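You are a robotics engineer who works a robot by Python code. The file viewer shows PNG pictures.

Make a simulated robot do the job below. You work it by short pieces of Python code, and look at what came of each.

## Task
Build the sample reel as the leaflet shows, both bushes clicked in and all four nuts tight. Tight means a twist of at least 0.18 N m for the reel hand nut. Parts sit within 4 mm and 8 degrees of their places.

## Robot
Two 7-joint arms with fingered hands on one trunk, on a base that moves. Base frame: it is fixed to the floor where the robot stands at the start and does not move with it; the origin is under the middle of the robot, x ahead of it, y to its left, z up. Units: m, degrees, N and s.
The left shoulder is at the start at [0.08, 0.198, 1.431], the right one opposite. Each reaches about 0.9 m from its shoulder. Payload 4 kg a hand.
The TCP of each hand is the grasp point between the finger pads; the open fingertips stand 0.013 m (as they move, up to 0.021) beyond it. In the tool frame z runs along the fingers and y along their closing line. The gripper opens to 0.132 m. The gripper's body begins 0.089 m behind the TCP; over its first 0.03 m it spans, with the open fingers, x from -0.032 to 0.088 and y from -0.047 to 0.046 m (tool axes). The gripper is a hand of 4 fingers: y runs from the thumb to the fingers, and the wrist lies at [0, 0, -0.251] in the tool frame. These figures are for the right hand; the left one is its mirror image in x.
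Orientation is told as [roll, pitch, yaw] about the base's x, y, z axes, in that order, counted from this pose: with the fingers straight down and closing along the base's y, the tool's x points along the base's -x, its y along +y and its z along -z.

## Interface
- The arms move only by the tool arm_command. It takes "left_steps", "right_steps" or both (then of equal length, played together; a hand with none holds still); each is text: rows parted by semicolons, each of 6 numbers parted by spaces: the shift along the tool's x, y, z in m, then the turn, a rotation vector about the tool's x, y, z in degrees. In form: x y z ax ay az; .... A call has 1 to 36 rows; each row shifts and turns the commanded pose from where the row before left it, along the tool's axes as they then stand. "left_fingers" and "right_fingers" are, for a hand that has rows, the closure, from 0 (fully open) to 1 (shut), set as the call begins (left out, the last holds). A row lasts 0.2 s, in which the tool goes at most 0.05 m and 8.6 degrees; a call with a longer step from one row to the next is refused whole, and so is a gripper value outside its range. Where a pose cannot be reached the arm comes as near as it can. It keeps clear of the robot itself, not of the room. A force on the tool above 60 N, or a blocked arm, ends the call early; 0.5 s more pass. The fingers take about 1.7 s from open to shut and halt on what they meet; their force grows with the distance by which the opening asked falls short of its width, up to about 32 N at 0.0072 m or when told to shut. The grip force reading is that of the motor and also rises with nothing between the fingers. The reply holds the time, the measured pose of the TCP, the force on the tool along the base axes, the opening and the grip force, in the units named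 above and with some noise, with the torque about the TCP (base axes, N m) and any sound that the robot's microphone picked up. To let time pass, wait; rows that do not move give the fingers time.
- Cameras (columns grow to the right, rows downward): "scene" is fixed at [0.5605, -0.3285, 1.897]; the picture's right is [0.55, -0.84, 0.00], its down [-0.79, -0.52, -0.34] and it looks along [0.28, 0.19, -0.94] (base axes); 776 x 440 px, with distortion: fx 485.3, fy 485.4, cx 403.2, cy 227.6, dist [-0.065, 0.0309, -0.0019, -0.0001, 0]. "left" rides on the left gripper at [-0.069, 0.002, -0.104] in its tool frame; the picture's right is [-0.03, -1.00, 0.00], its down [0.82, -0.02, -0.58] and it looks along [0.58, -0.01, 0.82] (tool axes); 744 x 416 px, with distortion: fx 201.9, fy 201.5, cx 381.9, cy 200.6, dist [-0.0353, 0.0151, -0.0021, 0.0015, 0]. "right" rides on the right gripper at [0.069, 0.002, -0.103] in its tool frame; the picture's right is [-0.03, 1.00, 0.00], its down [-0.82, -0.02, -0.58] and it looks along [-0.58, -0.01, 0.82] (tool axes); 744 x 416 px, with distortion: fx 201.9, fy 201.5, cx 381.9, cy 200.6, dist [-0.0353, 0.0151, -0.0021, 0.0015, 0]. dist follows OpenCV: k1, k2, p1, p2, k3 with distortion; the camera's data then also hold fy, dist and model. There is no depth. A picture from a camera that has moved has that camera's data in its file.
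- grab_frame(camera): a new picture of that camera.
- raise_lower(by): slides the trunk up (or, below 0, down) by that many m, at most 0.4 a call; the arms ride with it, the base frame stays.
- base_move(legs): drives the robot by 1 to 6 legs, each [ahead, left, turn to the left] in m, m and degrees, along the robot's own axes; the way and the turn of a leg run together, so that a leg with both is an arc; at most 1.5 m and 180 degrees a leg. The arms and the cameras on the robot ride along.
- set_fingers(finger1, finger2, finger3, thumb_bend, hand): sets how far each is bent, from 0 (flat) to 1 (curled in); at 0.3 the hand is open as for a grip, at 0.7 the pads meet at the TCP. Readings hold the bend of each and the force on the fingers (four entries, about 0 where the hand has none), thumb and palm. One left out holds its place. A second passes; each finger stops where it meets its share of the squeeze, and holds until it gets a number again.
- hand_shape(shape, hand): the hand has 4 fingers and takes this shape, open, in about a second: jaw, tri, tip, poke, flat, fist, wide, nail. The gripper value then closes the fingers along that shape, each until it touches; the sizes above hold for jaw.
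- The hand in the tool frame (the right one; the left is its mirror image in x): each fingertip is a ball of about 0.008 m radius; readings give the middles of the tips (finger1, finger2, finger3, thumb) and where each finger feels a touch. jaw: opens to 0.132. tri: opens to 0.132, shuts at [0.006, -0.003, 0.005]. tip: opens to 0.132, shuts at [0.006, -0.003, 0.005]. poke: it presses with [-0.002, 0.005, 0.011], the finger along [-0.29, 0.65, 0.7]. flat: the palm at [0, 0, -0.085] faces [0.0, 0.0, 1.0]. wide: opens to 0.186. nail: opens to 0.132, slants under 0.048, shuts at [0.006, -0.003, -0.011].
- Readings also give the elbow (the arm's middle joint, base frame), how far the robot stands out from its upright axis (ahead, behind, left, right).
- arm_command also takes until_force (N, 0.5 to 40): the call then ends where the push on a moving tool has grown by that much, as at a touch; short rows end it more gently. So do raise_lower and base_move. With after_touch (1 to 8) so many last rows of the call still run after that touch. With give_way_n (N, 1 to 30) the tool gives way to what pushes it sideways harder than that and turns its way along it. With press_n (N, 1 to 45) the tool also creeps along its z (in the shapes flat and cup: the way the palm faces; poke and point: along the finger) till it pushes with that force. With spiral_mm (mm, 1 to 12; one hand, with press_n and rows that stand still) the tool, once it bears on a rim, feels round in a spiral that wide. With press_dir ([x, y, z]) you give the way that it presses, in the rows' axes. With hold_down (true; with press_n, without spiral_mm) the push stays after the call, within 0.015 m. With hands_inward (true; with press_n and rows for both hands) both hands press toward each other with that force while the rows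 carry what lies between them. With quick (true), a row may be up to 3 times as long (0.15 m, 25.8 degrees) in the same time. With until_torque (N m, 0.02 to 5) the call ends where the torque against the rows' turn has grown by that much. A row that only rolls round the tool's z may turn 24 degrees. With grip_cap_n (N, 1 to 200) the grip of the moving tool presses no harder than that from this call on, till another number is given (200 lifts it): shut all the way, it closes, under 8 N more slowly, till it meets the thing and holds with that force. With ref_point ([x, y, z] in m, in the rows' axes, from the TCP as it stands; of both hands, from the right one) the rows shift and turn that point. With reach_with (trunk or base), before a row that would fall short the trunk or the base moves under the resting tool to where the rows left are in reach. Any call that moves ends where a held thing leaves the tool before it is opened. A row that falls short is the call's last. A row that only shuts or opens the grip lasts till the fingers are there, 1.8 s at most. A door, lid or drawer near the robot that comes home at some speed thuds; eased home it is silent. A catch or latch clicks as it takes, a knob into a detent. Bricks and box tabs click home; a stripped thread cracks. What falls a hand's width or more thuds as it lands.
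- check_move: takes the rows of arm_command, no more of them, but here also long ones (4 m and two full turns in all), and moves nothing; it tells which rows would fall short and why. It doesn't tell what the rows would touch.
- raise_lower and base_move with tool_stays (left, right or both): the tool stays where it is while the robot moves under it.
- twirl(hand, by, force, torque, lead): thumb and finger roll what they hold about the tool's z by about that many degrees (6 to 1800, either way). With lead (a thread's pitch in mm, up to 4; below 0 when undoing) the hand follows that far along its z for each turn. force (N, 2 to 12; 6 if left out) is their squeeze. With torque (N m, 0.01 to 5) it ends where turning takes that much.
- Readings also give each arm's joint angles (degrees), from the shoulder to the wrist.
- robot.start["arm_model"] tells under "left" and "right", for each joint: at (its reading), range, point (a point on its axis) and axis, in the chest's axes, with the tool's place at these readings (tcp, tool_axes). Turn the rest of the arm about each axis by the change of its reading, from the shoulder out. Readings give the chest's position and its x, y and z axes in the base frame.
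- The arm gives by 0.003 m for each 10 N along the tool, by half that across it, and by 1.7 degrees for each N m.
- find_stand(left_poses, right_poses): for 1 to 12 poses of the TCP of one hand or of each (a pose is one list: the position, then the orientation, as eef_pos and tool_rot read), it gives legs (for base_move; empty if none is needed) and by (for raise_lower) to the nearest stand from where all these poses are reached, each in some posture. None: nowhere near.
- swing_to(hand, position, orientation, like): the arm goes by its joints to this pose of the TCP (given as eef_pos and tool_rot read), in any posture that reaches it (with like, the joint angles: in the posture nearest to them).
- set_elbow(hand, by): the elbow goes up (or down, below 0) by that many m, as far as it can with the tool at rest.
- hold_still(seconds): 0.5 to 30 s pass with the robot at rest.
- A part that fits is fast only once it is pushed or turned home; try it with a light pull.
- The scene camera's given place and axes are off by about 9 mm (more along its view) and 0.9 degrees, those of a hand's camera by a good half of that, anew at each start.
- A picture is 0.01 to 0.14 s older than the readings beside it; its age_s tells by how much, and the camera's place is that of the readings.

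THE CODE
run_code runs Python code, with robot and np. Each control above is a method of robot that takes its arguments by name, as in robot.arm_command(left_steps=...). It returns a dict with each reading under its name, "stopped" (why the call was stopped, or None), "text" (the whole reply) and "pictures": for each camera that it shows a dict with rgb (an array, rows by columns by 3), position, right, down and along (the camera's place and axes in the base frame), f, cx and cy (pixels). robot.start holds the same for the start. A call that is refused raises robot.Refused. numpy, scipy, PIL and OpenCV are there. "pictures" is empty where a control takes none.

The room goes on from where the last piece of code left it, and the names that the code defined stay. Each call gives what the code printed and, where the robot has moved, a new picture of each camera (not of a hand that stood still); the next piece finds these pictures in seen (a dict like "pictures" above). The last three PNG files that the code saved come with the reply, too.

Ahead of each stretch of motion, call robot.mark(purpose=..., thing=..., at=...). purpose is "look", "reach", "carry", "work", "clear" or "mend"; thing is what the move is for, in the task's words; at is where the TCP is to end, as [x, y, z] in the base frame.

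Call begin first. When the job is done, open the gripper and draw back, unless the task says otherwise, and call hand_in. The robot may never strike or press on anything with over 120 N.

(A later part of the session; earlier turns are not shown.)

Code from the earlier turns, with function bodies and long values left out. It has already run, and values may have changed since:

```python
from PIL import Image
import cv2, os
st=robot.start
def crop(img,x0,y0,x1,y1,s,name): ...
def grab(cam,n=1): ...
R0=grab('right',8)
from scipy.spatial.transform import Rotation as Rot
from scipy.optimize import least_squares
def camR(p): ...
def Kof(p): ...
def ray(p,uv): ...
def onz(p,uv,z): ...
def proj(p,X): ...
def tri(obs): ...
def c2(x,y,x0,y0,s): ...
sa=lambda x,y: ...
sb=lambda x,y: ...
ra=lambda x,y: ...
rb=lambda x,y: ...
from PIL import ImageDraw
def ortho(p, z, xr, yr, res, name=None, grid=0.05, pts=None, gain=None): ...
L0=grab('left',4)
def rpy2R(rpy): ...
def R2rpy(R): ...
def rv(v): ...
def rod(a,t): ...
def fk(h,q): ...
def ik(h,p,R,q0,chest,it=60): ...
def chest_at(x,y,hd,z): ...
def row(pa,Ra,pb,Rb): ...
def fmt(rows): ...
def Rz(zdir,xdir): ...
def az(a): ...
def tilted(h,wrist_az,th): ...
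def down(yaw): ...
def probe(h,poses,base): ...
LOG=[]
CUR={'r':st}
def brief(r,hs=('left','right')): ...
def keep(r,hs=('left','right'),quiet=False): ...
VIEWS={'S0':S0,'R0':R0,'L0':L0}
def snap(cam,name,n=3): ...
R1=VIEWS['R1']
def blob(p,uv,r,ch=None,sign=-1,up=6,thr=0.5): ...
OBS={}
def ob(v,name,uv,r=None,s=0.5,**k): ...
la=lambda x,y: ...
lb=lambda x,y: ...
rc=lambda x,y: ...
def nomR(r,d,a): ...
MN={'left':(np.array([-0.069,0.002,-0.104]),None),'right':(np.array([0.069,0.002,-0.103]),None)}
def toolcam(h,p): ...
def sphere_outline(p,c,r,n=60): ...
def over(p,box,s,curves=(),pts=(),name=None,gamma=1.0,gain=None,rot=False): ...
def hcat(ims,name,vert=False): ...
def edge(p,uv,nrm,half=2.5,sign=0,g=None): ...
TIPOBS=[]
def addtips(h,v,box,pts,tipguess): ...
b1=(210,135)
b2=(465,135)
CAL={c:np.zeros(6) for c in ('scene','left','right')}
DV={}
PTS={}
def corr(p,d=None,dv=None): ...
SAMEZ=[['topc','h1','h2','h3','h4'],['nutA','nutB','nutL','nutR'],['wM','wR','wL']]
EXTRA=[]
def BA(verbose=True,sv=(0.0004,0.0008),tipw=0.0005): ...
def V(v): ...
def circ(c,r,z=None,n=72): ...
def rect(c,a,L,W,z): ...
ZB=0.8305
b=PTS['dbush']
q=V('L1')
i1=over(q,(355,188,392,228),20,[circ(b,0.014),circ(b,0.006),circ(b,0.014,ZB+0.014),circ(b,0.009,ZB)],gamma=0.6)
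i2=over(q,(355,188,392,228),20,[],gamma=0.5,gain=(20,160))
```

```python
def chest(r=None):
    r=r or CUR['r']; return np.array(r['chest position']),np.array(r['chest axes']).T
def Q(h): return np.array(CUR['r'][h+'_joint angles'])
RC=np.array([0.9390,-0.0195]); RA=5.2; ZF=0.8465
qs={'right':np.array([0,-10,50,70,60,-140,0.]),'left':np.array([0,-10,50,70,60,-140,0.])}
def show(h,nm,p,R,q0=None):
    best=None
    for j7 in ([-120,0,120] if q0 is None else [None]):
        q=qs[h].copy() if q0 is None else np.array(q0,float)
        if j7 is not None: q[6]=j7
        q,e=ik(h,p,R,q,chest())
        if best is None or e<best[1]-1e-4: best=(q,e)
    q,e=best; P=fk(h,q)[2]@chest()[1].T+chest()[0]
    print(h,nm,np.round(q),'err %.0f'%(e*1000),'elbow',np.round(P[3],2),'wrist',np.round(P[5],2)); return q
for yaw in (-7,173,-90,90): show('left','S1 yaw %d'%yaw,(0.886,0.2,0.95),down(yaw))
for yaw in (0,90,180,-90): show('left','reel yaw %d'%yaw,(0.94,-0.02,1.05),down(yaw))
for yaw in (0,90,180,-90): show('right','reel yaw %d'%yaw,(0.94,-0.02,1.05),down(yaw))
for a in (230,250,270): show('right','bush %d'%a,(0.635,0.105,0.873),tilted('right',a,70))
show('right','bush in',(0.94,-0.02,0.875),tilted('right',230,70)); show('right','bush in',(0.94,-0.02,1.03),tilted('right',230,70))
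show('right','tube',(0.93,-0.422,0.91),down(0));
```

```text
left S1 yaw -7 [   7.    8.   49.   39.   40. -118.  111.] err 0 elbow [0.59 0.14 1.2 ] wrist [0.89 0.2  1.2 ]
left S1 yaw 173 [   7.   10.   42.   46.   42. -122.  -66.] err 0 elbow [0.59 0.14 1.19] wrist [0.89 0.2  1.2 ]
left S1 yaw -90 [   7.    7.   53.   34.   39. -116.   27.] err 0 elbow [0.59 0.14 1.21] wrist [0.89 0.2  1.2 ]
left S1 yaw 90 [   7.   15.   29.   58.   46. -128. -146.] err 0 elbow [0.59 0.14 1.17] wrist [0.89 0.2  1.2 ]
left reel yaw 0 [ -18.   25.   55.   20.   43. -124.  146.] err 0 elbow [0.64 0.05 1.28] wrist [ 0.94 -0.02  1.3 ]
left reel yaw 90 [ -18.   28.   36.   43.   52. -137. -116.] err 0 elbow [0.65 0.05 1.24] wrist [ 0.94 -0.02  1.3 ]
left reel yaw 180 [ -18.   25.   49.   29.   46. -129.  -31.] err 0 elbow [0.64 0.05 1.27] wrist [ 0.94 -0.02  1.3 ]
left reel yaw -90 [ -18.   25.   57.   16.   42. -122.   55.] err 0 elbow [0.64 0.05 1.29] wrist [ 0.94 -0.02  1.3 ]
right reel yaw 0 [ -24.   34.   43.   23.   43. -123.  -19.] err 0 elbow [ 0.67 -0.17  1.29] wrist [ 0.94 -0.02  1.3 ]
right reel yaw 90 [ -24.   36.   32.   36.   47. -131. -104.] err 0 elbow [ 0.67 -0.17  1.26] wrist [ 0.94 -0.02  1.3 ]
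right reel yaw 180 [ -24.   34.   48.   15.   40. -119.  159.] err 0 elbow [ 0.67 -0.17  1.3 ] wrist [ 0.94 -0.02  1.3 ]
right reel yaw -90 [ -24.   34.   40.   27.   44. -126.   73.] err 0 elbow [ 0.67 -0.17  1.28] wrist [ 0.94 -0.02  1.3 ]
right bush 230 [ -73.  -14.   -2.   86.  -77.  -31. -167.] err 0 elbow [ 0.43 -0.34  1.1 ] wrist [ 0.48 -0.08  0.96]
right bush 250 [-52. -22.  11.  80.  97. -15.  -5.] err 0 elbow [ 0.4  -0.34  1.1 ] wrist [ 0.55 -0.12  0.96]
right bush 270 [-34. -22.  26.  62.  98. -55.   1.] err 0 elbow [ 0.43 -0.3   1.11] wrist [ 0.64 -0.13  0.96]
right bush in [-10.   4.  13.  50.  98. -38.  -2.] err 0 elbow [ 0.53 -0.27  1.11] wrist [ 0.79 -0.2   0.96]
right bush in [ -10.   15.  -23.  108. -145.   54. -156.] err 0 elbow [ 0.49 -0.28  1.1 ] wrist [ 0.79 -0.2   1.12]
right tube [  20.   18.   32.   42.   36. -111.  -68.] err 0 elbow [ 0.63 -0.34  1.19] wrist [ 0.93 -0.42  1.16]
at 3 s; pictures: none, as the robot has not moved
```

```python
from scipy.spatial.transform import Slerp
def toolpose(p):
    h=p['cam']; R=camR(p)@MN[h][1].T; return p['position']-R@MN[h][0],R
POSE={}
def pose(h,fresh=True):
    if fresh or h not in POSE:
        p=dict(robot.grab_frame(camera=h)['pictures'][h]); p['cam']=h; POSE[h]=toolpose(p)
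    return POSE[h]
def slerp(Ra,Rb,t): return Ra@Rot.from_rotvec(t*Rot.from_matrix(Ra.T@Rb).as_rotvec()).as_matrix()
def ang(Ra,Rb): return np.degrees(Rot.from_matrix(Ra.T@Rb).magnitude())
def dense(way,blend=0.04,v=0.04,w=7.5):
    # polyline of poses with rounded corners -> dense samples and their cost in rows
    P=[np.array(a,float) for a,b in way]; R=[b for a,b in way]; n=len(P); out=[]
    L=[max(np.linalg.norm(P[i+1]-P[i]),1e-6) for i in range(n-1)]
    bl=[0]+[min(blend if np.isscalar(blend) else blend[i-1],0.5*L[i-1],0.5*L[i]) for i in range(1,n-1)]+[0]
    at=lambda i,t:(P[i]+(P[i+1]-P[i])*t,slerp(R[i],R[i+1],t))
    for i in range(n-1):
        t0=bl[i]/L[i]; t1=1-bl[i+1]/L[i]
        out+=[at(i,t) for t in np.linspace(t0,t1,25)]
        if i<n-2 and bl[i+1]>0:
            a=at(i,t1); c=at(i+1,bl[i+1]/L[i+1])
            for t in np.linspace(0,1,17)[1:-1]:
                out.append(((1-t)**2*a[0]+2*t*(1-t)*P[i+1]+t*t*c[0],slerp(slerp(a[1],R[i+1],t),slerp(R[i+1],c[1],t),t)))
    s=np.r_[0,np.cumsum([max(np.linalg.norm(b[0]-a[0])/v,ang(a[1],b[1])/w,1e-9) for a,b in zip(out,out[1:])])]
    return out,s
def sample(out,s,n=None,ease=(2,3),nmin=2):
    def wts(n):
        w=np.ones(n)
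        for k in range(min(n,ease[0])): w[k]=min(w[k],(k+1)/(ease[0]+1))
        for k in range(min(n,ease[1])): w[n-1-k]=min(w[n-1-k],(k+0.7)/(ease[1]+0.7))
        return w
    if n is None:
        n=nmin
        while wts(n).sum()<s[-1]: n+=1
    w=wts(n); ss=np.cumsum(w)/w.sum()*s[-1]; res=[]
    for x in ss:
        k=min(np.searchsorted(s,x),len(s)-1); k=max(k,1); t=np.clip((x-s[k-1])/(s[k]-s[k-1]),0,1)
        res.append((out[k-1][0]+(out[k][0]-out[k-1][0])*t,slerp(out[k-1][1],out[k][1],t)))
    return res
def torows(start,poses):
    rows=[];a=start
    for b in poses: rows.append(row(a[0],a[1],b[0],b[1])); a=b
    return rows
def plan(ways,blend=0.04,v=0.04,w=7.5,n=None,ease=(2,3),starts=None):
    D={}
    for h,way in ways.items():
        s0=starts[h] if starts and h in starts else pose(h); D[h]=(s0,)+dense([s0]+list(way),blend[h] if isinstance(blend,dict) else blend,v,w)
    N=n or max(len(sample(o,s,ease=ease)) for s0,o,s in D.values())
    return {h:torows(s0,sample(o,s,N,ease)) for h,(s0,o,s) in D.items()}
def check(rows):
    t=robot.check_move(**{h+'_steps':fmt(r) for h,r in rows.items()})['text']
    return '\n'.join(l for l in t.split('\n') if 'fingertips at' not in l)
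def clo(w): return float(np.clip(1-w/0.132,0,1))
def go(ways,fingers=None,dry=False,force=False,blend=0.04,v=0.04,w=7.5,n=None,ease=(2,3),starts=None,quiet=False,**kw):
    rows=plan(ways,blend,v,w,n,ease,starts); N=len(next(iter(rows.values())))
    if N>36: raise Exception('too many rows %d'%N)
    t=check(rows)
    if dry or ('every row is in reach' not in t and not force) or ('fall short' in t and not force):
        print('rows',N,t)
        if not dry: raise Exception('not run')
        return rows
    a={h+'_steps':fmt(r) for h,r in rows.items()}
    for h,c in (fingers or {}).items(): a[h+'_fingers']=c
    r=keep(robot.arm_command(**a,**kw),hs=tuple(ways),quiet=quiet)
    for h in ways:
        p,R=pose(h); tp,tR=ways[h][-1]
        if not quiet: print('   ',h,'rows',N,'at',p,'miss mm',np.round((p-tp)*1000,1),'deg',np.round(np.degrees(Rot.from_matrix(R@tR.T).as_rotvec()),2),'reading-cam',np.round((r[h+'_eef_pos']-p)*1000,1))
    return r
robot.mark(purpose='reach',thing='the first stave (the left hand waits above it, clear of the dark bush)',at=[0.878,0.203,0.96])
r=go({'left':[((0.82,0.165,0.985),down(90)),((0.878,0.203,0.96),down(173))]},fingers={'left':clo(0.06)},w=8.2)
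print(r['left_fingertips'],r['left_bend'],list(r['pictures']))
snap('left','L2');
```

```text
t=8.8 stopped: None
  L [0.8752, 0.2036, 0.9622] [-0.1, 0.1, 172.7] F [-0.5, -0.3, 0.3] M [-0.01, 0.01, -0.02] w 0.0598 g 0.0 q [7.3, 21.2, 10.2, 77.1, 127.0, 138.6, 17.5]
  * left joints allow a turn about the tool's z of : [200.0, -150.0]
    left rows 24 at [0.8741 0.2034 0.9596] miss mm [-3.9  0.4 -0.4] deg [ 0.02 -0.12 -0.23] reading-cam [1.1 0.2 2.6]
[[-0.0187, 0.0384, 0.005], [0.0177, 0.0385, 0.005], [0.0177, -0.0375, 0.0052], [-0.0186, -0.0378, 0.0052]] [0.52, 0.52, 0.52, 0.51] []
at 9 s; pictures: scene, left
```

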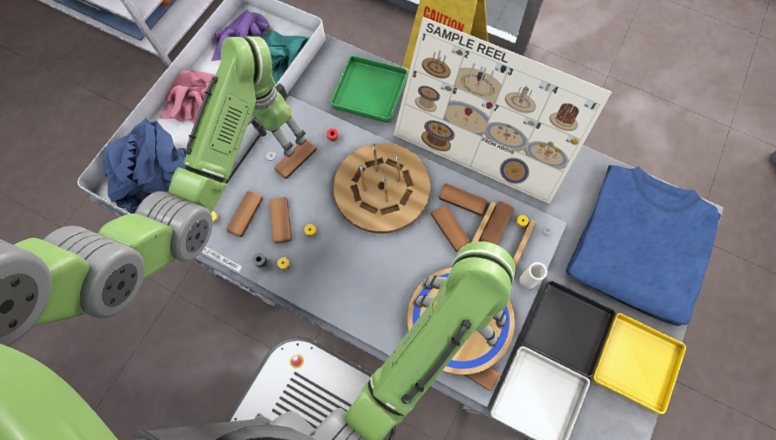

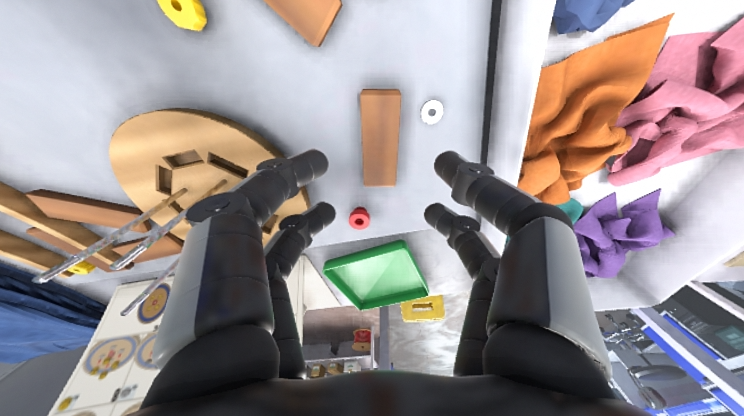

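```python
def fkw(h,r=None):
    r=r or CUR['r']; cp,cR=chest(r); x,R,P,A=fk(h,r[h+'_joint angles']); return cR@x+cp,cR@R
for rd,v in ((st,'L0'),(LOG[0],'L1'),(LOG[1],'L2')):
    print(v,'read',rd['left_eef_pos'],'cam',toolpose(VIEWS[v])[0],'fk',fkw('left',rd)[0],rd['chest position'],rd['chest axes'][2], 'R',rd['right_eef_pos'],fkw('right',rd)[0])
print(pose('right')[0],toolpose(R1)[0])
L2=VIEWS['L2']
crop(L2['rgb'],20,95,300,305,5.5,'a.png')
crop(L2['rgb'],140,0,480,250,4.5,'b.png')
```

```text
L0 read [0.4249, 0.1745, 0.9862] cam [0.425  0.173  0.9857] fk [0.4232 0.1748 0.988 ] [0.0015, 0.0003, 1.4312] [0.0013, -0.0002, 1.0] R [0.3793, -0.2602, 1.0388] [ 0.3778 -0.2584  1.0409]
L1 read [0.7502, 0.106, 0.9855] cam [0.7507 0.1061 0.985 ] fk [0.7481 0.1064 0.9879] [0.3433, -0.103, 1.4314] [0.0027, -0.0003, 1.0] R [0.7418, -0.3288, 1.0374] [ 0.7393 -0.3282  1.0397]
L2 read [0.8752, 0.2036, 0.9622] cam [0.8741 0.2034 0.9596] fk [0.874  0.202  0.9625] [0.3429, -0.1032, 1.4326] [0.0019, 0.0002, 1.0] R [0.7409, -0.3272, 1.0394] [ 0.7389 -0.3294  1.04  ]
[ 0.74   -0.3278  1.0412] [ 0.7412 -0.3288  1.0395]
at 9 s; pictures: a.png, b.png
```

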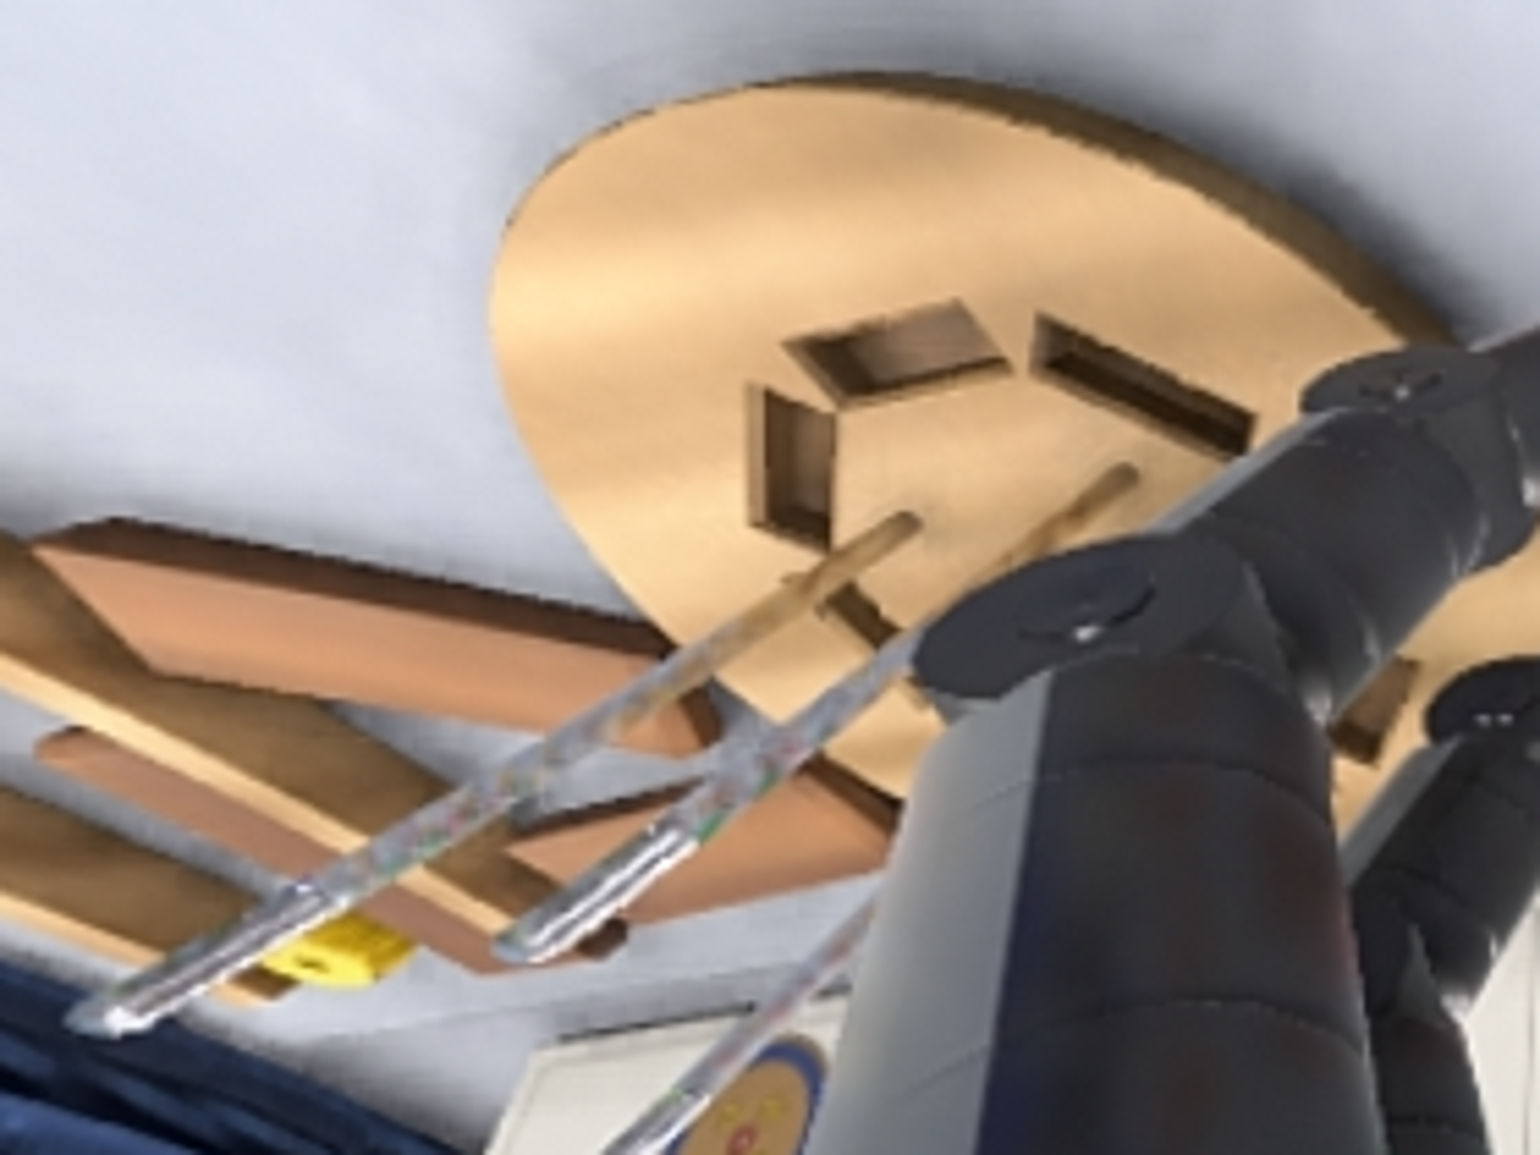

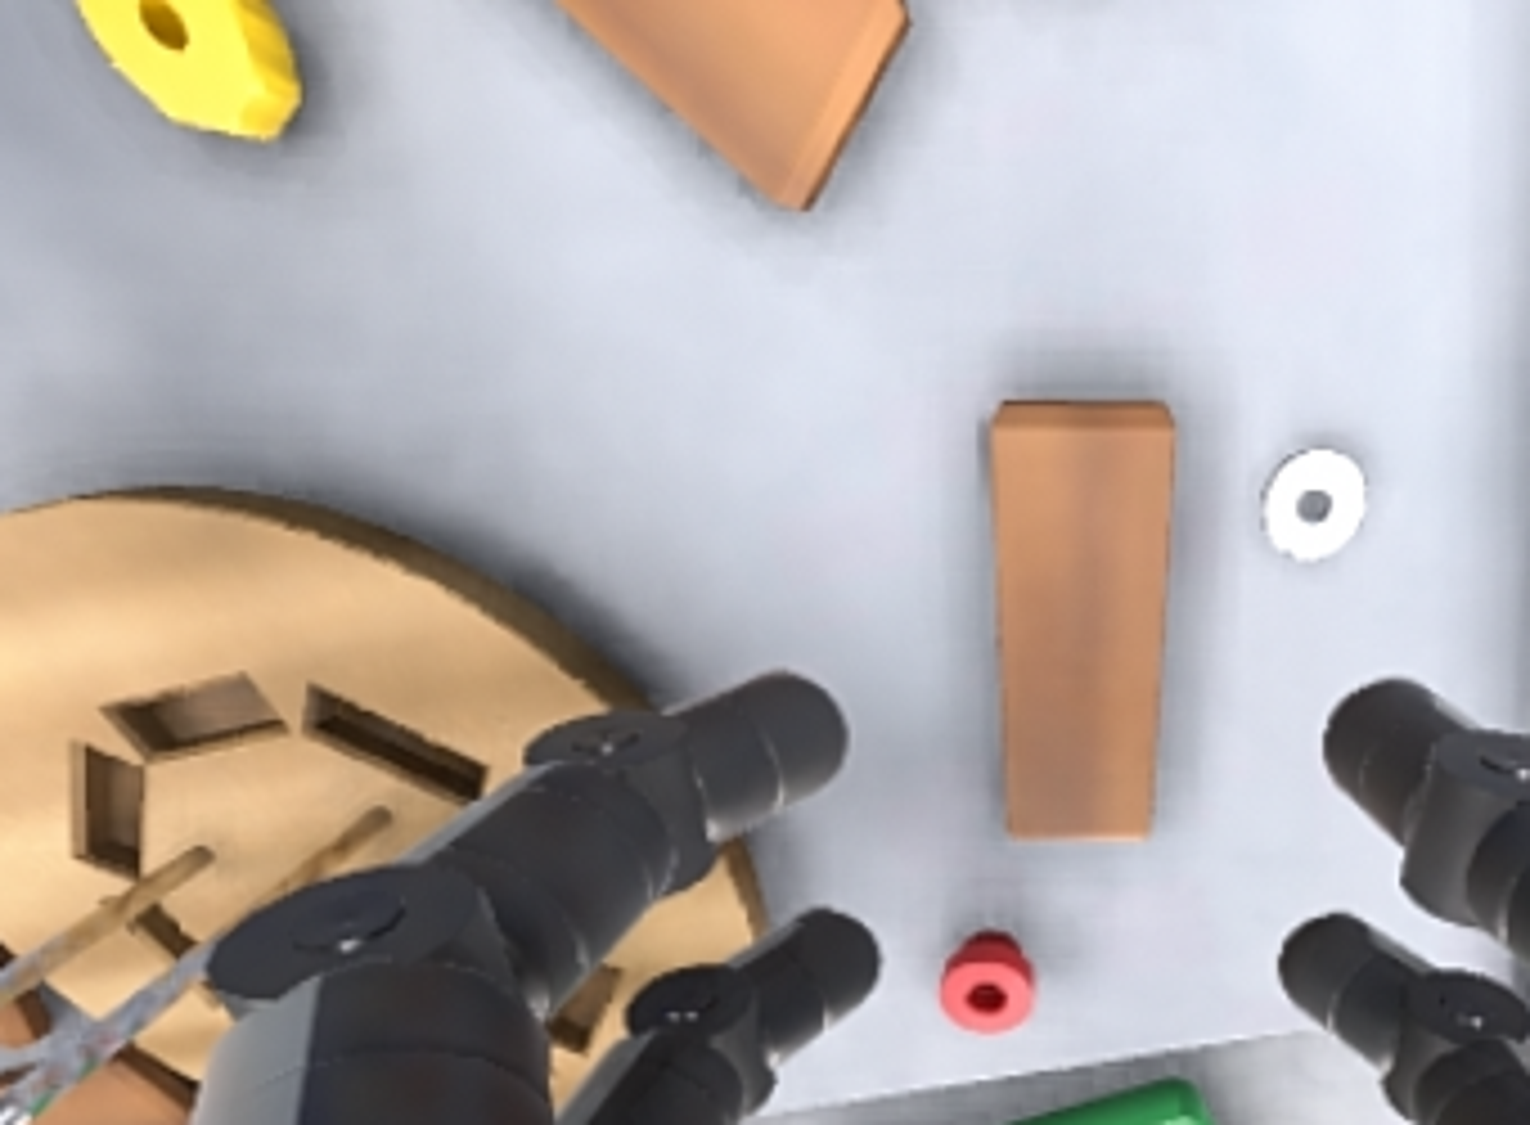

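```python
for i in range(5):
    r=robot.hold_still(seconds=0.5); CUR['r']=r
    print([ (r[h+'_eef_pos'],r[h+'_tool_rot'],pose(h)[0],np.round(R2rpy(POSE[h][1]),2)) for h in ('left','right')], r['chest position'])
print(r['left_fingertips'],r['left_joint angles'])
print(robot.check_move(left_steps='0 0 0 0 0 0',right_steps='0 0 0 0 0 0')['text'])
```

```text
[([0.8754, 0.204, 0.9622], [0.0, 0.1, 172.7], array([0.8743, 0.2037, 0.9597]), array([ -0.03,   0.09, 172.77])), ([0.741, -0.3272, 1.0394], [0.0, 0.0, 4.9], array([ 0.7401, -0.3278,  1.0412]), array([0.09, 0.03, 4.79]))] [0.343, -0.1031, 1.4326]
[([0.8754, 0.2039, 0.9622], [0.0, 0.1, 172.7], array([0.8743, 0.2037, 0.9597]), array([ -0.03,   0.09, 172.76])), ([0.7409, -0.3272, 1.0394], [0.0, 0.0, 4.9], array([ 0.7401, -0.3278,  1.0412]), array([0.09, 0.03, 4.79]))] [0.343, -0.1031, 1.4326]
[([0.8754, 0.2039, 0.9622], [0.0, 0.1, 172.7], array([0.8743, 0.2037, 0.9597]), array([ -0.03,   0.09, 172.76])), ([0.7409, -0.3272, 1.0394], [0.0, 0.0, 4.9], array([ 0.74  , -0.3278,  1.0412]), array([0.09, 0.03, 4.79]))] [0.343, -0.1031, 1.4326]
[([0.8754, 0.2039, 0.9622], [0.0, 0.1, 172.7], array([0.8743, 0.2037, 0.9597]), array([ -0.03,   0.09, 172.76])), ([0.7409, -0.3272, 1.0394], [0.0, 0.0, 4.9], array([ 0.74  , -0.3278,  1.0412]), array([0.09, 0.03, 4.79]))] [0.343, -0.1031, 1.4326]
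[([0.8754, 0.2039, 0.9622], [0.0, 0.1, 172.7], array([0.8743, 0.2037, 0.9597]), array([ -0.03,   0.09, 172.76])), ([0.7409, -0.3272, 1.0394], [0.0, 0.0, 4.9], array([ 0.74  , -0.3278,  1.0412]), array([0.09, 0.03, 4.79]))] [0.343, -0.1031, 1.4326]
[[-0.0187, 0.0384, 0.005], [0.0177, 0.0385, 0.005], [0.0177, -0.0375, 0.0052], [-0.0186, -0.0378, 0.0052]] [7.4, 21.3, 10.2, 77.0, 127.0, 138.6, 17.5]
every row is in reach
left fingertips at the last pose, as now bent (base frame): [[0.852, 0.168, 0.957], [0.888, 0.164, 0.957], [0.897, 0.239, 0.957], [0.862, 0.244, 0.957]]
right fingertips at the last pose, as now bent (base frame): [[0.715, -0.256, 1.035], [0.751, -0.253, 1.035], [0.764, -0.4, 1.035], [0.728, -0.403, 1.035]]
at 11 s; pictures: scene
```

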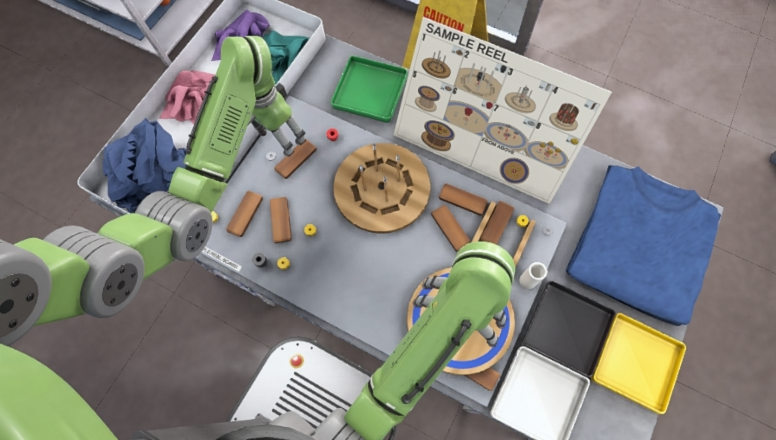

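```python
R2=snap('right','R2',4)
for nm,r_ in (('topc',7),('h1',3),('h2',3),('h3',3),('h4',3)):
    u1=OBS[('R1',nm)][0]; u2=blob(R2,u1,r_,ch=0)
    print(nm,'seen shift',np.round(u2-u1,2),'predicted',np.round(proj(corr(R2),PTS[nm])-proj(corr(R1),PTS[nm]),2))
for nm,r_ in (('nutB',3.5),('nutA',2.2)):
    u1=blob(R1,OBS[('R1',nm)][0],r_,ch=1); u2=blob(R2,u1,r_,ch=1)
    print(nm,'seen shift',np.round(u2-u1,2),'predicted',np.round(proj(corr(R2),PTS[nm])-proj(corr(R1),PTS[nm]),2))
```

```text
topc seen shift [-0.24  0.44] predicted [-0.81  0.43]
h1 seen shift [-0.19  0.21] predicted [-0.86  0.23]
h2 seen shift [-0.24  0.2 ] predicted [-0.59  0.32]
h3 seen shift [-0.22  0.6 ] predicted [-0.73  0.67]
h4 seen shift [-0.32  0.51] predicted [-1.07  0.56]
nutB seen shift [-1.56  0.73] predicted [-4.67  0.61]
nutA seen shift [-0.9   0.34] predicted [-2.45 -0.28]
at 11 s; pictures: none, as the robot has not moved
```

```python
l2a=lambda x,y:c2(x,y,20,95,5.5); l2b=lambda x,y:c2(x,y,140,0,4.5)
ob('L2','nutA',l2b(165,25),None,0.5); ob('L2','wL',l2b(1314,506),4,0.3); ob('L2','rbush',l2b(987,997),4,0.3,ch=0); ob('S0','rbush',sa(762,217),3,0.3,ch=0)
ob('L2','nutR',l2a(310,963),None,0.6); ob('L2','rod180',l2a(905,522),None,0.5); ob('L2','rod135',l2a(1122,476),None,0.5)
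def o2s(x,y,z): return proj(V('S0'),[x,y,z])
ob('S0','rod180',o2s(0.9135,-0.0515,ZF),None,0.6); ob('S0','rod135',o2s(0.9078,0.0065,ZF),None,0.6)
SAMEZ.append(['basec','rod180','rod135'])
b1=(140,0)
def addtips2(h,v,conv,pts,cen):
    p=VIEWS[v]; q=toolcam(h,p); tips=np.array(p['reading'][h+'_fingertips']); cen=conv(*cen)
    k=np.argmin(np.linalg.norm(proj(q,tips)-cen,axis=1))
    for u in pts:
        u=conv(*u); e,s=edge(p,u,u-cen,1.5); TIPOBS.append((h,v,tips[k],e))
addtips2('left','L2',l2b,[(780,671),(820,685),(845,720),(845,760),(820,795)],(785,737))
addtips2('left','L2',l2b,[(825,908),(860,922),(878,955),(870,990)],(825,962))
addtips2('left','L2',l2b,[(1395,678),(1350,695),(1325,740),(1340,785)],(1390,742))
addtips2('left','L2',l2b,[(1338,912),(1300,925),(1280,960),(1290,992)],(1335,965))
BA(sv=(0.0008,0.0017))
# joint-space preview of the right arm's swing
Rg=tilted('right',268,70); pg=np.array([0.635,0.085,0.935])
qg=show('right','pre',pg,Rg,[-34,-22,26,62,98,-55,1])
cp,cR=chest()
for t in np.linspace(0,1,11):
    x,R,P,A=fk('right',Q('right')*(1-t)+qg*t); print(np.round(cR@x+cp,3),np.round(cR@R[:,2],2),np.round(cR@P[5]+cp,3))
```

```text
cost 20.341549175771863 n 205 rt 0.007988655929377086
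scene [-0.3219 -3.3895  0.6693] [-0.21    0.0922  0.0352] sd [4.1855 4.5199 1.9651] [0.2341 0.2191 0.1206]
left [ 1.069  -1.7114  4.2393] [-0.2313  0.1558  0.6436] sd [0.3459 0.4445 0.4633] [0.1814 0.1222 0.0974]
right [-0.2513  2.569   4.1169] [-0.1652  0.2957  0.1157] sd [0.4147 0.4028 0.4642] [0.1405 0.1234 0.1   ]
topc [ 0.7693 -0.3393  0.8583] [0.9 0.8 1.1]
h1 [ 0.796  -0.3079  0.8583] [0.9 0.8 1.1]
h2 [ 0.8011 -0.3658  0.8583] [1.  0.8 1.1]
h3 [ 0.7429 -0.3708  0.8583] [0.9 0.8 1.1]
h4 [ 0.7379 -0.3126  0.8583] [0.8 0.7 1.1]
basec [ 0.9387 -0.0194  0.8464] [1.3 1.1 1.3]
tubetop [ 0.9306 -0.4225  0.9183] [1.6 1.1 1.7]
nutL [0.6544 0.2725 0.8451] [1.  1.2 1.1]
nutR [ 1.0468 -0.343   0.8451] [1.4 1.1 1.1]
nutA [0.7573 0.058  0.8451] [0.6 0.7 1. ]
nutB [0.6598 0.0611 0.8451] [0.7 0.7 1. ]
dbush [0.6347 0.1055 0.8613] [0.9 0.8 1.4]
wM [ 0.9164 -0.3395  0.8324] [1.6 1.1 1.9]
wR [ 1.0611 -0.404   0.8324] [2.2 1.4 1.9]
wL [0.8601 0.2598 0.8324] [0.9 1.  1.9]
rbush [0.9871 0.1609 0.8509] [1.3 0.8 1.6]
rod180 [ 0.9132 -0.0517  0.8464] [1.  1.2 1.3]
rod135 [0.9074 0.0058 0.8464] [1.  1.1 1.3]
S0 {'topc': [-0.1, 0.0], 'h1': [0.0, 0.0], 'h2': [0.0, -0.1], 'h3': [-0.0, -0.0], 'h4': [-0.0, -0.0], 'basec': [0.1, 0.2], 'tubetop': [-0.0, -0.0], 'nutL': [-0.1, -0.0], 'nutR': [-0.0, 0.1], 'nutA': [-0.0, -0.2], 'nutB': [0.0, -0.0], 'dbush': [0.0, 0.0], 'wM': [0.3, -0.4], 'wR': [0.5, -0.1], 'wL': [-0.1, 0.1], 'rbush': [0.0, 0.1], 'rod180': [0.0, 0.0], 'rod135': [0.2, 0.2]} 
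R0 {'topc': [0.0, -0.0], 'h1': [-0.0, 0.1], 'h2': [0.1, 0.0], 'h3': [0.1, -0.2], 'h4': [-0.1, -0.0], 'basec': [0.2, 0.2], 'tubetop': [-0.5, -0.1], 'nutL': [-0.2, -0.1]} (array([ 0.3, -0.1,  0.2]), array([-0.01,  0.02, -0.  ]))
R1 {'topc': [-0.0, 0.1], 'h1': [0.0, -0.0], 'h2': [-0.1, -0.0], 'h3': [-0.0, 0.0], 'h4': [0.0, 0.0], 'tubetop': [0.0, 0.0], 'nutR': [0.1, 0.1], 'wM': [0.0, -0.2], 'wR': [0.2, -0.2], 'nutB': [-0.1, -0.1], 'nutA': [-0.1, 0.1], 'wL': [0.1, 0.2]} (array([-0.6,  0. ,  0.4]), array([ 0.01,  0.  , -0.02]))
L1 {'h4': [-0.0, 0.2], 'nutA': [-0.0, -0.0], 'nutB': [-0.0, -0.0], 'dbush': [-0.0, 0.0]} (array([-0.5,  0.3,  0.2]), array([-0.02, -0.05,  0.05]))
L2 {'nutA': [-0.1, -0.1], 'wL': [-0.0, 0.0], 'rbush': [0.0, 0.1], 'nutR': [0.0, 0.2], 'rod180': [0.0, -0.0], 'rod135': [0.1, -0.0]} (array([-0.2,  0.4, -0.4]), array([-0.02, -0.03, -0.03]))
tipleft [ 0.2  0.  -0.3 -0.6 -0.8 -0.1 -0.2 -0.3 -0.6 -0.3  0.   0.4  0.5  0.5  0.3  0.4  0.2 -0.  -0.1  0.2  0.4  0.4  0.1  0.1  0.1  0.4  0.4 -0.1 -0.5 -0.6 -0.4
 -0.1 -0.5 -0.  -0. ] 
tipright [-0.6 -0.3  0.2  0.2  0.1  0.2  0.1 -0.   0.3  0.2  0.2 -0.1 -0.2 -0.   0.1  0.1] 
right pre [-32. -34.  36.  74.  90. -57.  15.] err 0 elbow [ 0.4  -0.32  1.13] wrist [ 0.63 -0.15  1.02]
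[ 0.739 -0.329  1.04 ] [ 0. -0. -1.] [ 0.739 -0.329  1.291]
[ 0.754 -0.388  1.026] [ 0.05 -0.33 -0.94] [ 0.742 -0.306  1.263]
[ 0.791 -0.428  1.035] [ 0.2  -0.58 -0.79] [ 0.742 -0.283  1.235]
[ 0.844 -0.434  1.059] [ 0.42 -0.69 -0.59] [ 0.738 -0.26   1.206]
[ 0.9   -0.399  1.085] [ 0.67 -0.64 -0.37] [ 0.731 -0.238  1.178]
[ 0.942 -0.325  1.104] [ 0.88 -0.43 -0.19] [ 0.72  -0.217  1.15 ]
[ 0.956 -0.223  1.106] [ 0.99 -0.1  -0.07] [ 0.706 -0.199  1.123]
[ 0.93  -0.109  1.087] [ 0.96  0.29 -0.04] [ 0.689 -0.182  1.096]
[ 0.862 -0.007  1.048] [ 0.76  0.64 -0.09] [ 0.67  -0.168  1.07 ]
[0.758 0.063 0.995] [ 0.43  0.88 -0.2 ] [ 0.649 -0.158  1.045]
[0.635 0.085 0.935] [ 0.03  0.94 -0.34] [ 0.627 -0.151  1.021]
at 11 s; pictures: none, as the robot has not moved
```

```python
robot.mark(purpose='reach',thing='the dark bush',at=[0.635,0.104,0.873])
pg=np.array([0.634,0.085,0.93])
try:
    r=keep(robot.swing_to(hand='right',position=list(map(float,pg)),orientation=list(map(float,R2rpy(Rg))),like=[-33,-22,20,80,95,-57,10]))
    snap('right','R3',4); print(pose('right')[0])
except robot.Refused as e: print('refused',e)
```

```text
t=16.8 stopped: None
  L [0.8753, 0.2032, 0.9612] [0.0, 0.1, 172.7] F [0.6, -0.6, -0.1] M [0.02, 0.02, 0.0] w 0.0598 g 0.1 q [7.4, 20.0, 13.4, 75.5, 126.3, 139.6, 16.8]
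  R [0.6335, 0.0856, 0.9301] [0.0, 70.2, -92.2] F [0.5, 0.9, -0.1] M [-0.02, -0.03, 0.02] w 0.1321 g 0.1 q [-32.1, -33.6, 34.2, 76.4, 90.1, -57.3, 15.0]
[0.6336 0.0854 0.9306]
at 17 s; pictures: scene, right
```

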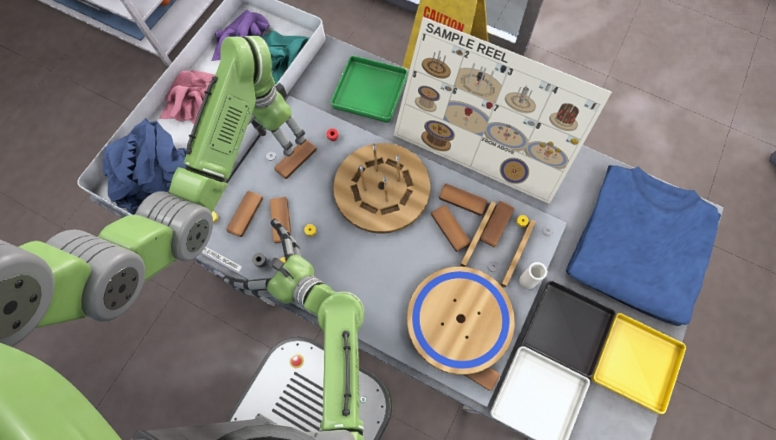

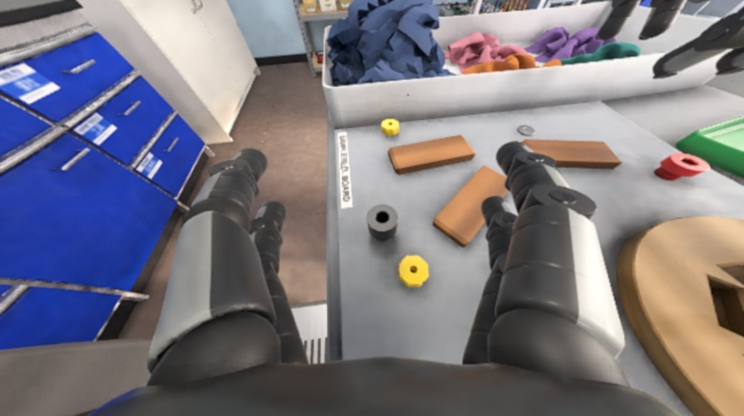

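```python
R3=VIEWS['R3']; q=corr(R3)
for nm,r_,ch in (('dbush',6,None),('nutB',3.6,1),('nutL',2.2,1),('rbush',6,0)):
    u=proj(q,PTS[nm]); ob('R3',nm,u,r_,0.3 if nm!='rbush' else 0.6,ch=ch); print(nm,u,OBS[('R3',nm)][0])
ob('R3','wL',(525.5,130),None,1.0)
BA(False,sv=(0.0008,0.0017)); print(PTS['dbush'],DV['R3'][:3]*1000,PTS['nutB'],PTS['rbush'],PTS['wL'])
q=V('R3'); b=PTS['dbush']; ZB=PTS['nutB'][2]-0.016
hcat([over(q,(355,195,445,295),10,[circ(b,0.014),circ(b,0.006),circ(b,0.014,b[2]-0.018),circ(b,0.009,b[2]-0.032),circ(PTS['nutB'],0.014),circ(PTS['nutB'],0.014,ZB)],gamma=0.7),
 over(q,(640,140,720,195),8,[circ(PTS['rbush'],0.014),circ(PTS['rbush'],0.014,PTS['rbush'][2]-0.008),circ(PTS['rbush'],0.009,ZB)],[OBS[('R3','rbush')][0]])],'a.png')
```

```text
dbush [382.7962 218.6792] [382.0082 216.8379]
nutB [414.3446 269.9503] [413.1567 269.0316]
nutL [390.2866 124.6967] [390.0016 123.2763]
rbush [687.834  163.4285] [688.5242 161.4753]
cost 22.745305853426423 n 221 rt 0.007938212040904799
scene [ 0.3319 -3.1568  0.4256] [-0.193   0.0425  0.0595] sd [3.9894 4.2003 1.9184] [0.2183 0.2071 0.109 ]
left [ 1.0291 -1.7746  4.043 ] [-0.2821  0.1679  0.6554] sd [0.3453 0.4514 0.4444] [0.1825 0.1222 0.0926]
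right [-0.2378  2.563   4.0622] [-0.2053  0.306   0.115 ] sd [0.3423 0.3709 0.4476] [0.1174 0.095  0.0943]
[0.6347 0.1058 0.8623] [0.6334 0.6162 0.3832] [0.6594 0.0611 0.8455] [0.9865 0.1611 0.8521] [0.8599 0.26   0.8329]
at 17 s; pictures: a.png
```

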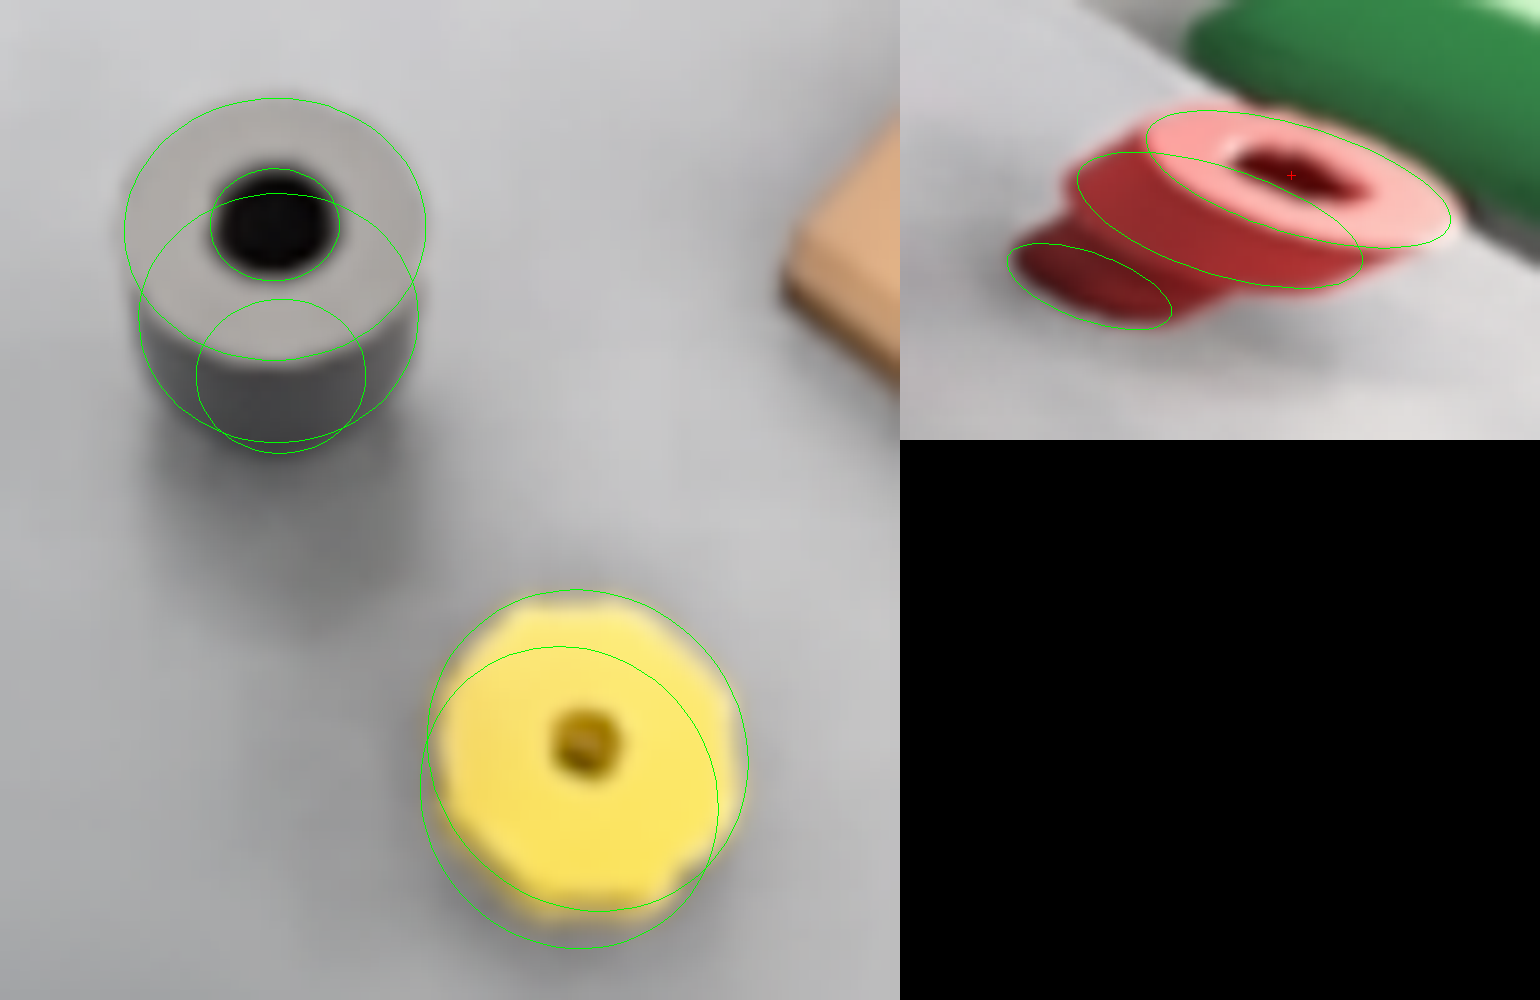

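```python
def truepose(v): return toolpose(corr(VIEWS[v],np.zeros(6),DV.get(v)))
LP=np.array([-0.0187,0,0.005])
s0=truepose('R3'); Rg=tilted('right',268,70)
tg=PTS['dbush']+[0,0,-0.007]-Rg@LP
r=go({'right':[(tg+[0,-0.004,0.025],Rg),(tg,Rg)]},fingers={'right':clo(0.046)},starts={'right':s0},v=0.02)
print(r['right_fingertips'])
R4=snap('right','R4',3); q=corr(R4); b=PTS['dbush']
qt=toolcam('right',R4); qt['cam']='right'; qt=corr(qt)
im=over(q,(320,130,440,250),8,[circ(b,0.014),circ(b,0.006),circ(b,0.014,b[2]-0.018)],gamma=0.7,name='a.png')
u=blob(R4,proj(q,b),9); X=onz(q,u,b[2]); p,R=toolpose(R4); print('bush seen',X,'rel to lower pair',X-(p+R@LP))
```

```text
t=18.5 stopped: None
  R [0.6346, 0.1084, 0.8764] [-0.1, 70.2, -92.2] F [0.4, 0.2, 0.1] M [-0.01, 0.03, -0.01] w 0.0508 g 0.1 q [-36.1, -23.1, 25.6, 66.1, 96.7, -51.0, 2.7]
  * right joints allow a turn about the tool's z of : [200.0, -180.0]
    right rows 6 at [0.6337 0.1078 0.8772] miss mm [-1.1  0.3  2.7] deg [-0.   -0.02 -0.07] reading-cam [ 0.9  0.6 -0.8]
[[0.018, 0.0327, 0.0061], [-0.0183, 0.0334, 0.0049], [-0.0176, -0.032, 0.0057], [0.0181, -0.0356, 0.0066]]
bush seen [0.6345 0.1069 0.8623] rel to lower pair [0.0008 0.0008 0.0043]
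at 18 s; pictures: scene, right, a.png
```

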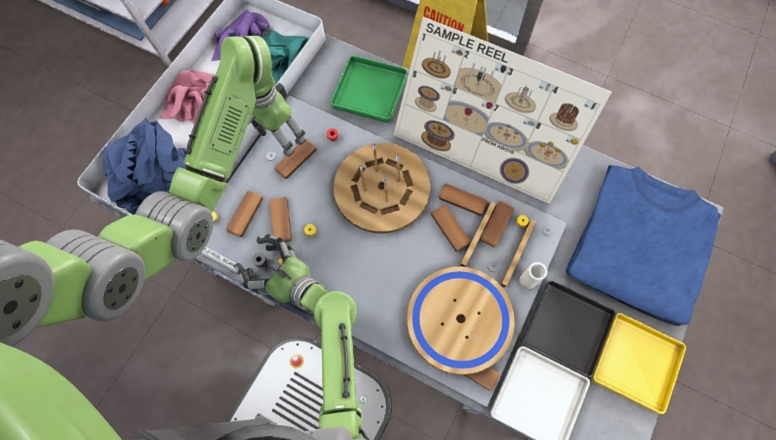

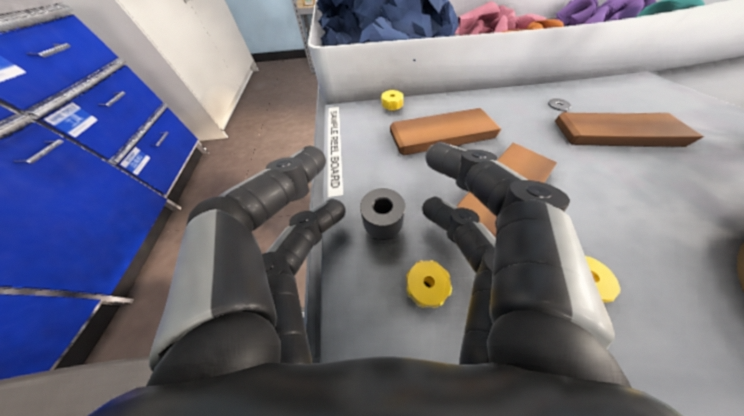

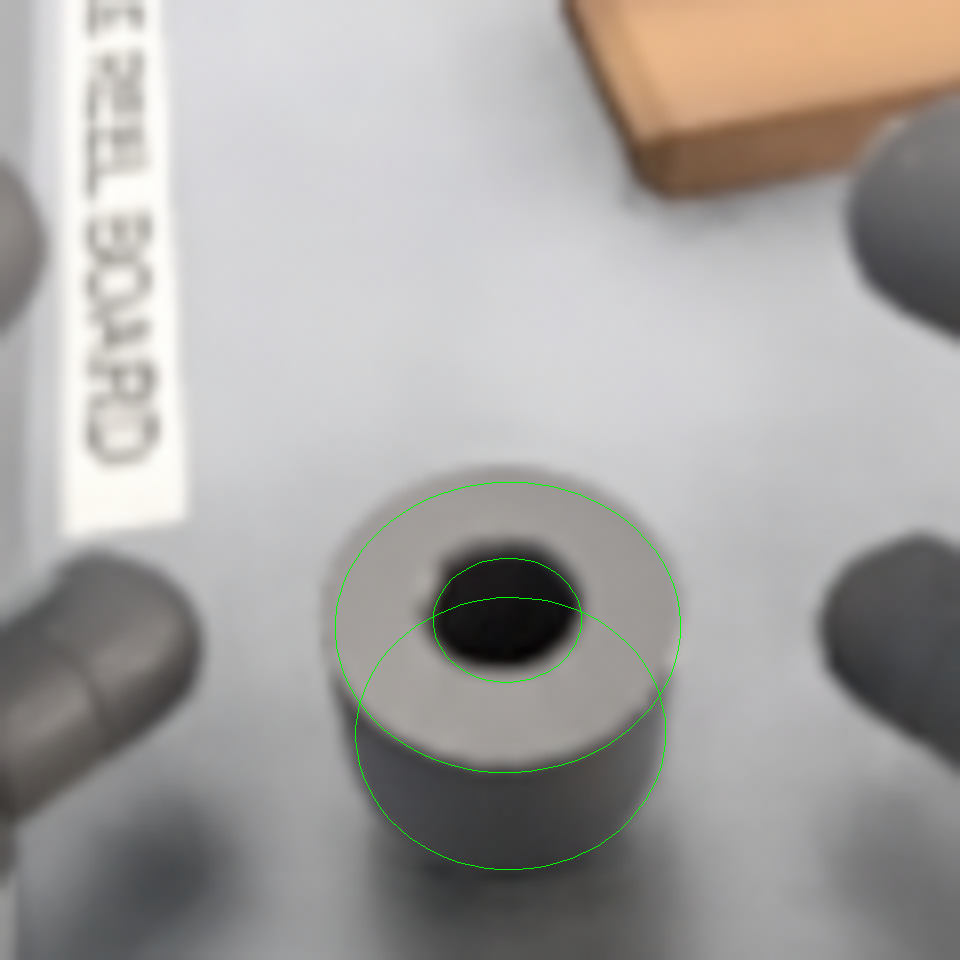

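```python
q=corr(R4)
for nm,r_,ch in (('dbush',9,None),('nutB',5,1),('nutL',2.5,1)):
    u=proj(q,PTS[nm]); ob('R4',nm,u,r_,0.3,ch=ch); print(nm,u,OBS[('R4',nm)][0])
BA(False,sv=(0.0008,0.0017)); print(PTS['dbush'],DV['R4'][:3]*1000,PTS['nutB'])
p,R=truepose('R4'); print(p,'bush top rel lower pair',PTS['dbush']-(p+R@LP), 'R3',truepose('R3')[0],'planned delta',tg-s0[0],'true delta',p-truepose('R3')[0])
qt=toolcam('right',R4); qt['cam']='right'; qt=corr(qt)
tips=[[sx*0.018,sy*0.031,0.005] for sx in(1,-1) for sy in (1,-1)]
over(qt,(180,120,580,330),4,[sphere_outline(qt,t,0.008) for t in tips],name='a.png',gamma=0.7);
```

```text
dbush [382.99   206.8988] [382.5361 205.4788]
nutB [428.7327 282.3416] [428.6148 281.4775]
nutL [392.5191  96.2913] [392.1094  95.0546]
cost 23.547608001550557 n 233 rt 0.007918497351076739
scene [ 0.712  -3.4139  0.5226] [-0.2013  0.0138  0.0616] sd [3.97   4.1883 1.8992] [0.2182 0.2053 0.1057]
left [ 1.0338 -1.7927  3.9644] [-0.2994  0.1657  0.6505] sd [0.3473 0.4569 0.4373] [0.1843 0.123  0.092 ]
right [-0.2889  2.5608  4.0655] [-0.2251  0.3287  0.1196] sd [0.3345 0.3621 0.4393] [0.1125 0.092  0.0924]
[0.6347 0.1059 0.8628] [0.2093 0.4815 0.4408] [0.6594 0.0612 0.8459]
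[0.6339 0.1076 0.8766] bush top rel lower pair [ 0.0008 -0.      0.0055] R3 [0.6342 0.0851 0.9302] planned delta [ 0.0005  0.0225 -0.0553] true delta [-0.0003  0.0225 -0.0536]
at 18 s; pictures: a.png
```

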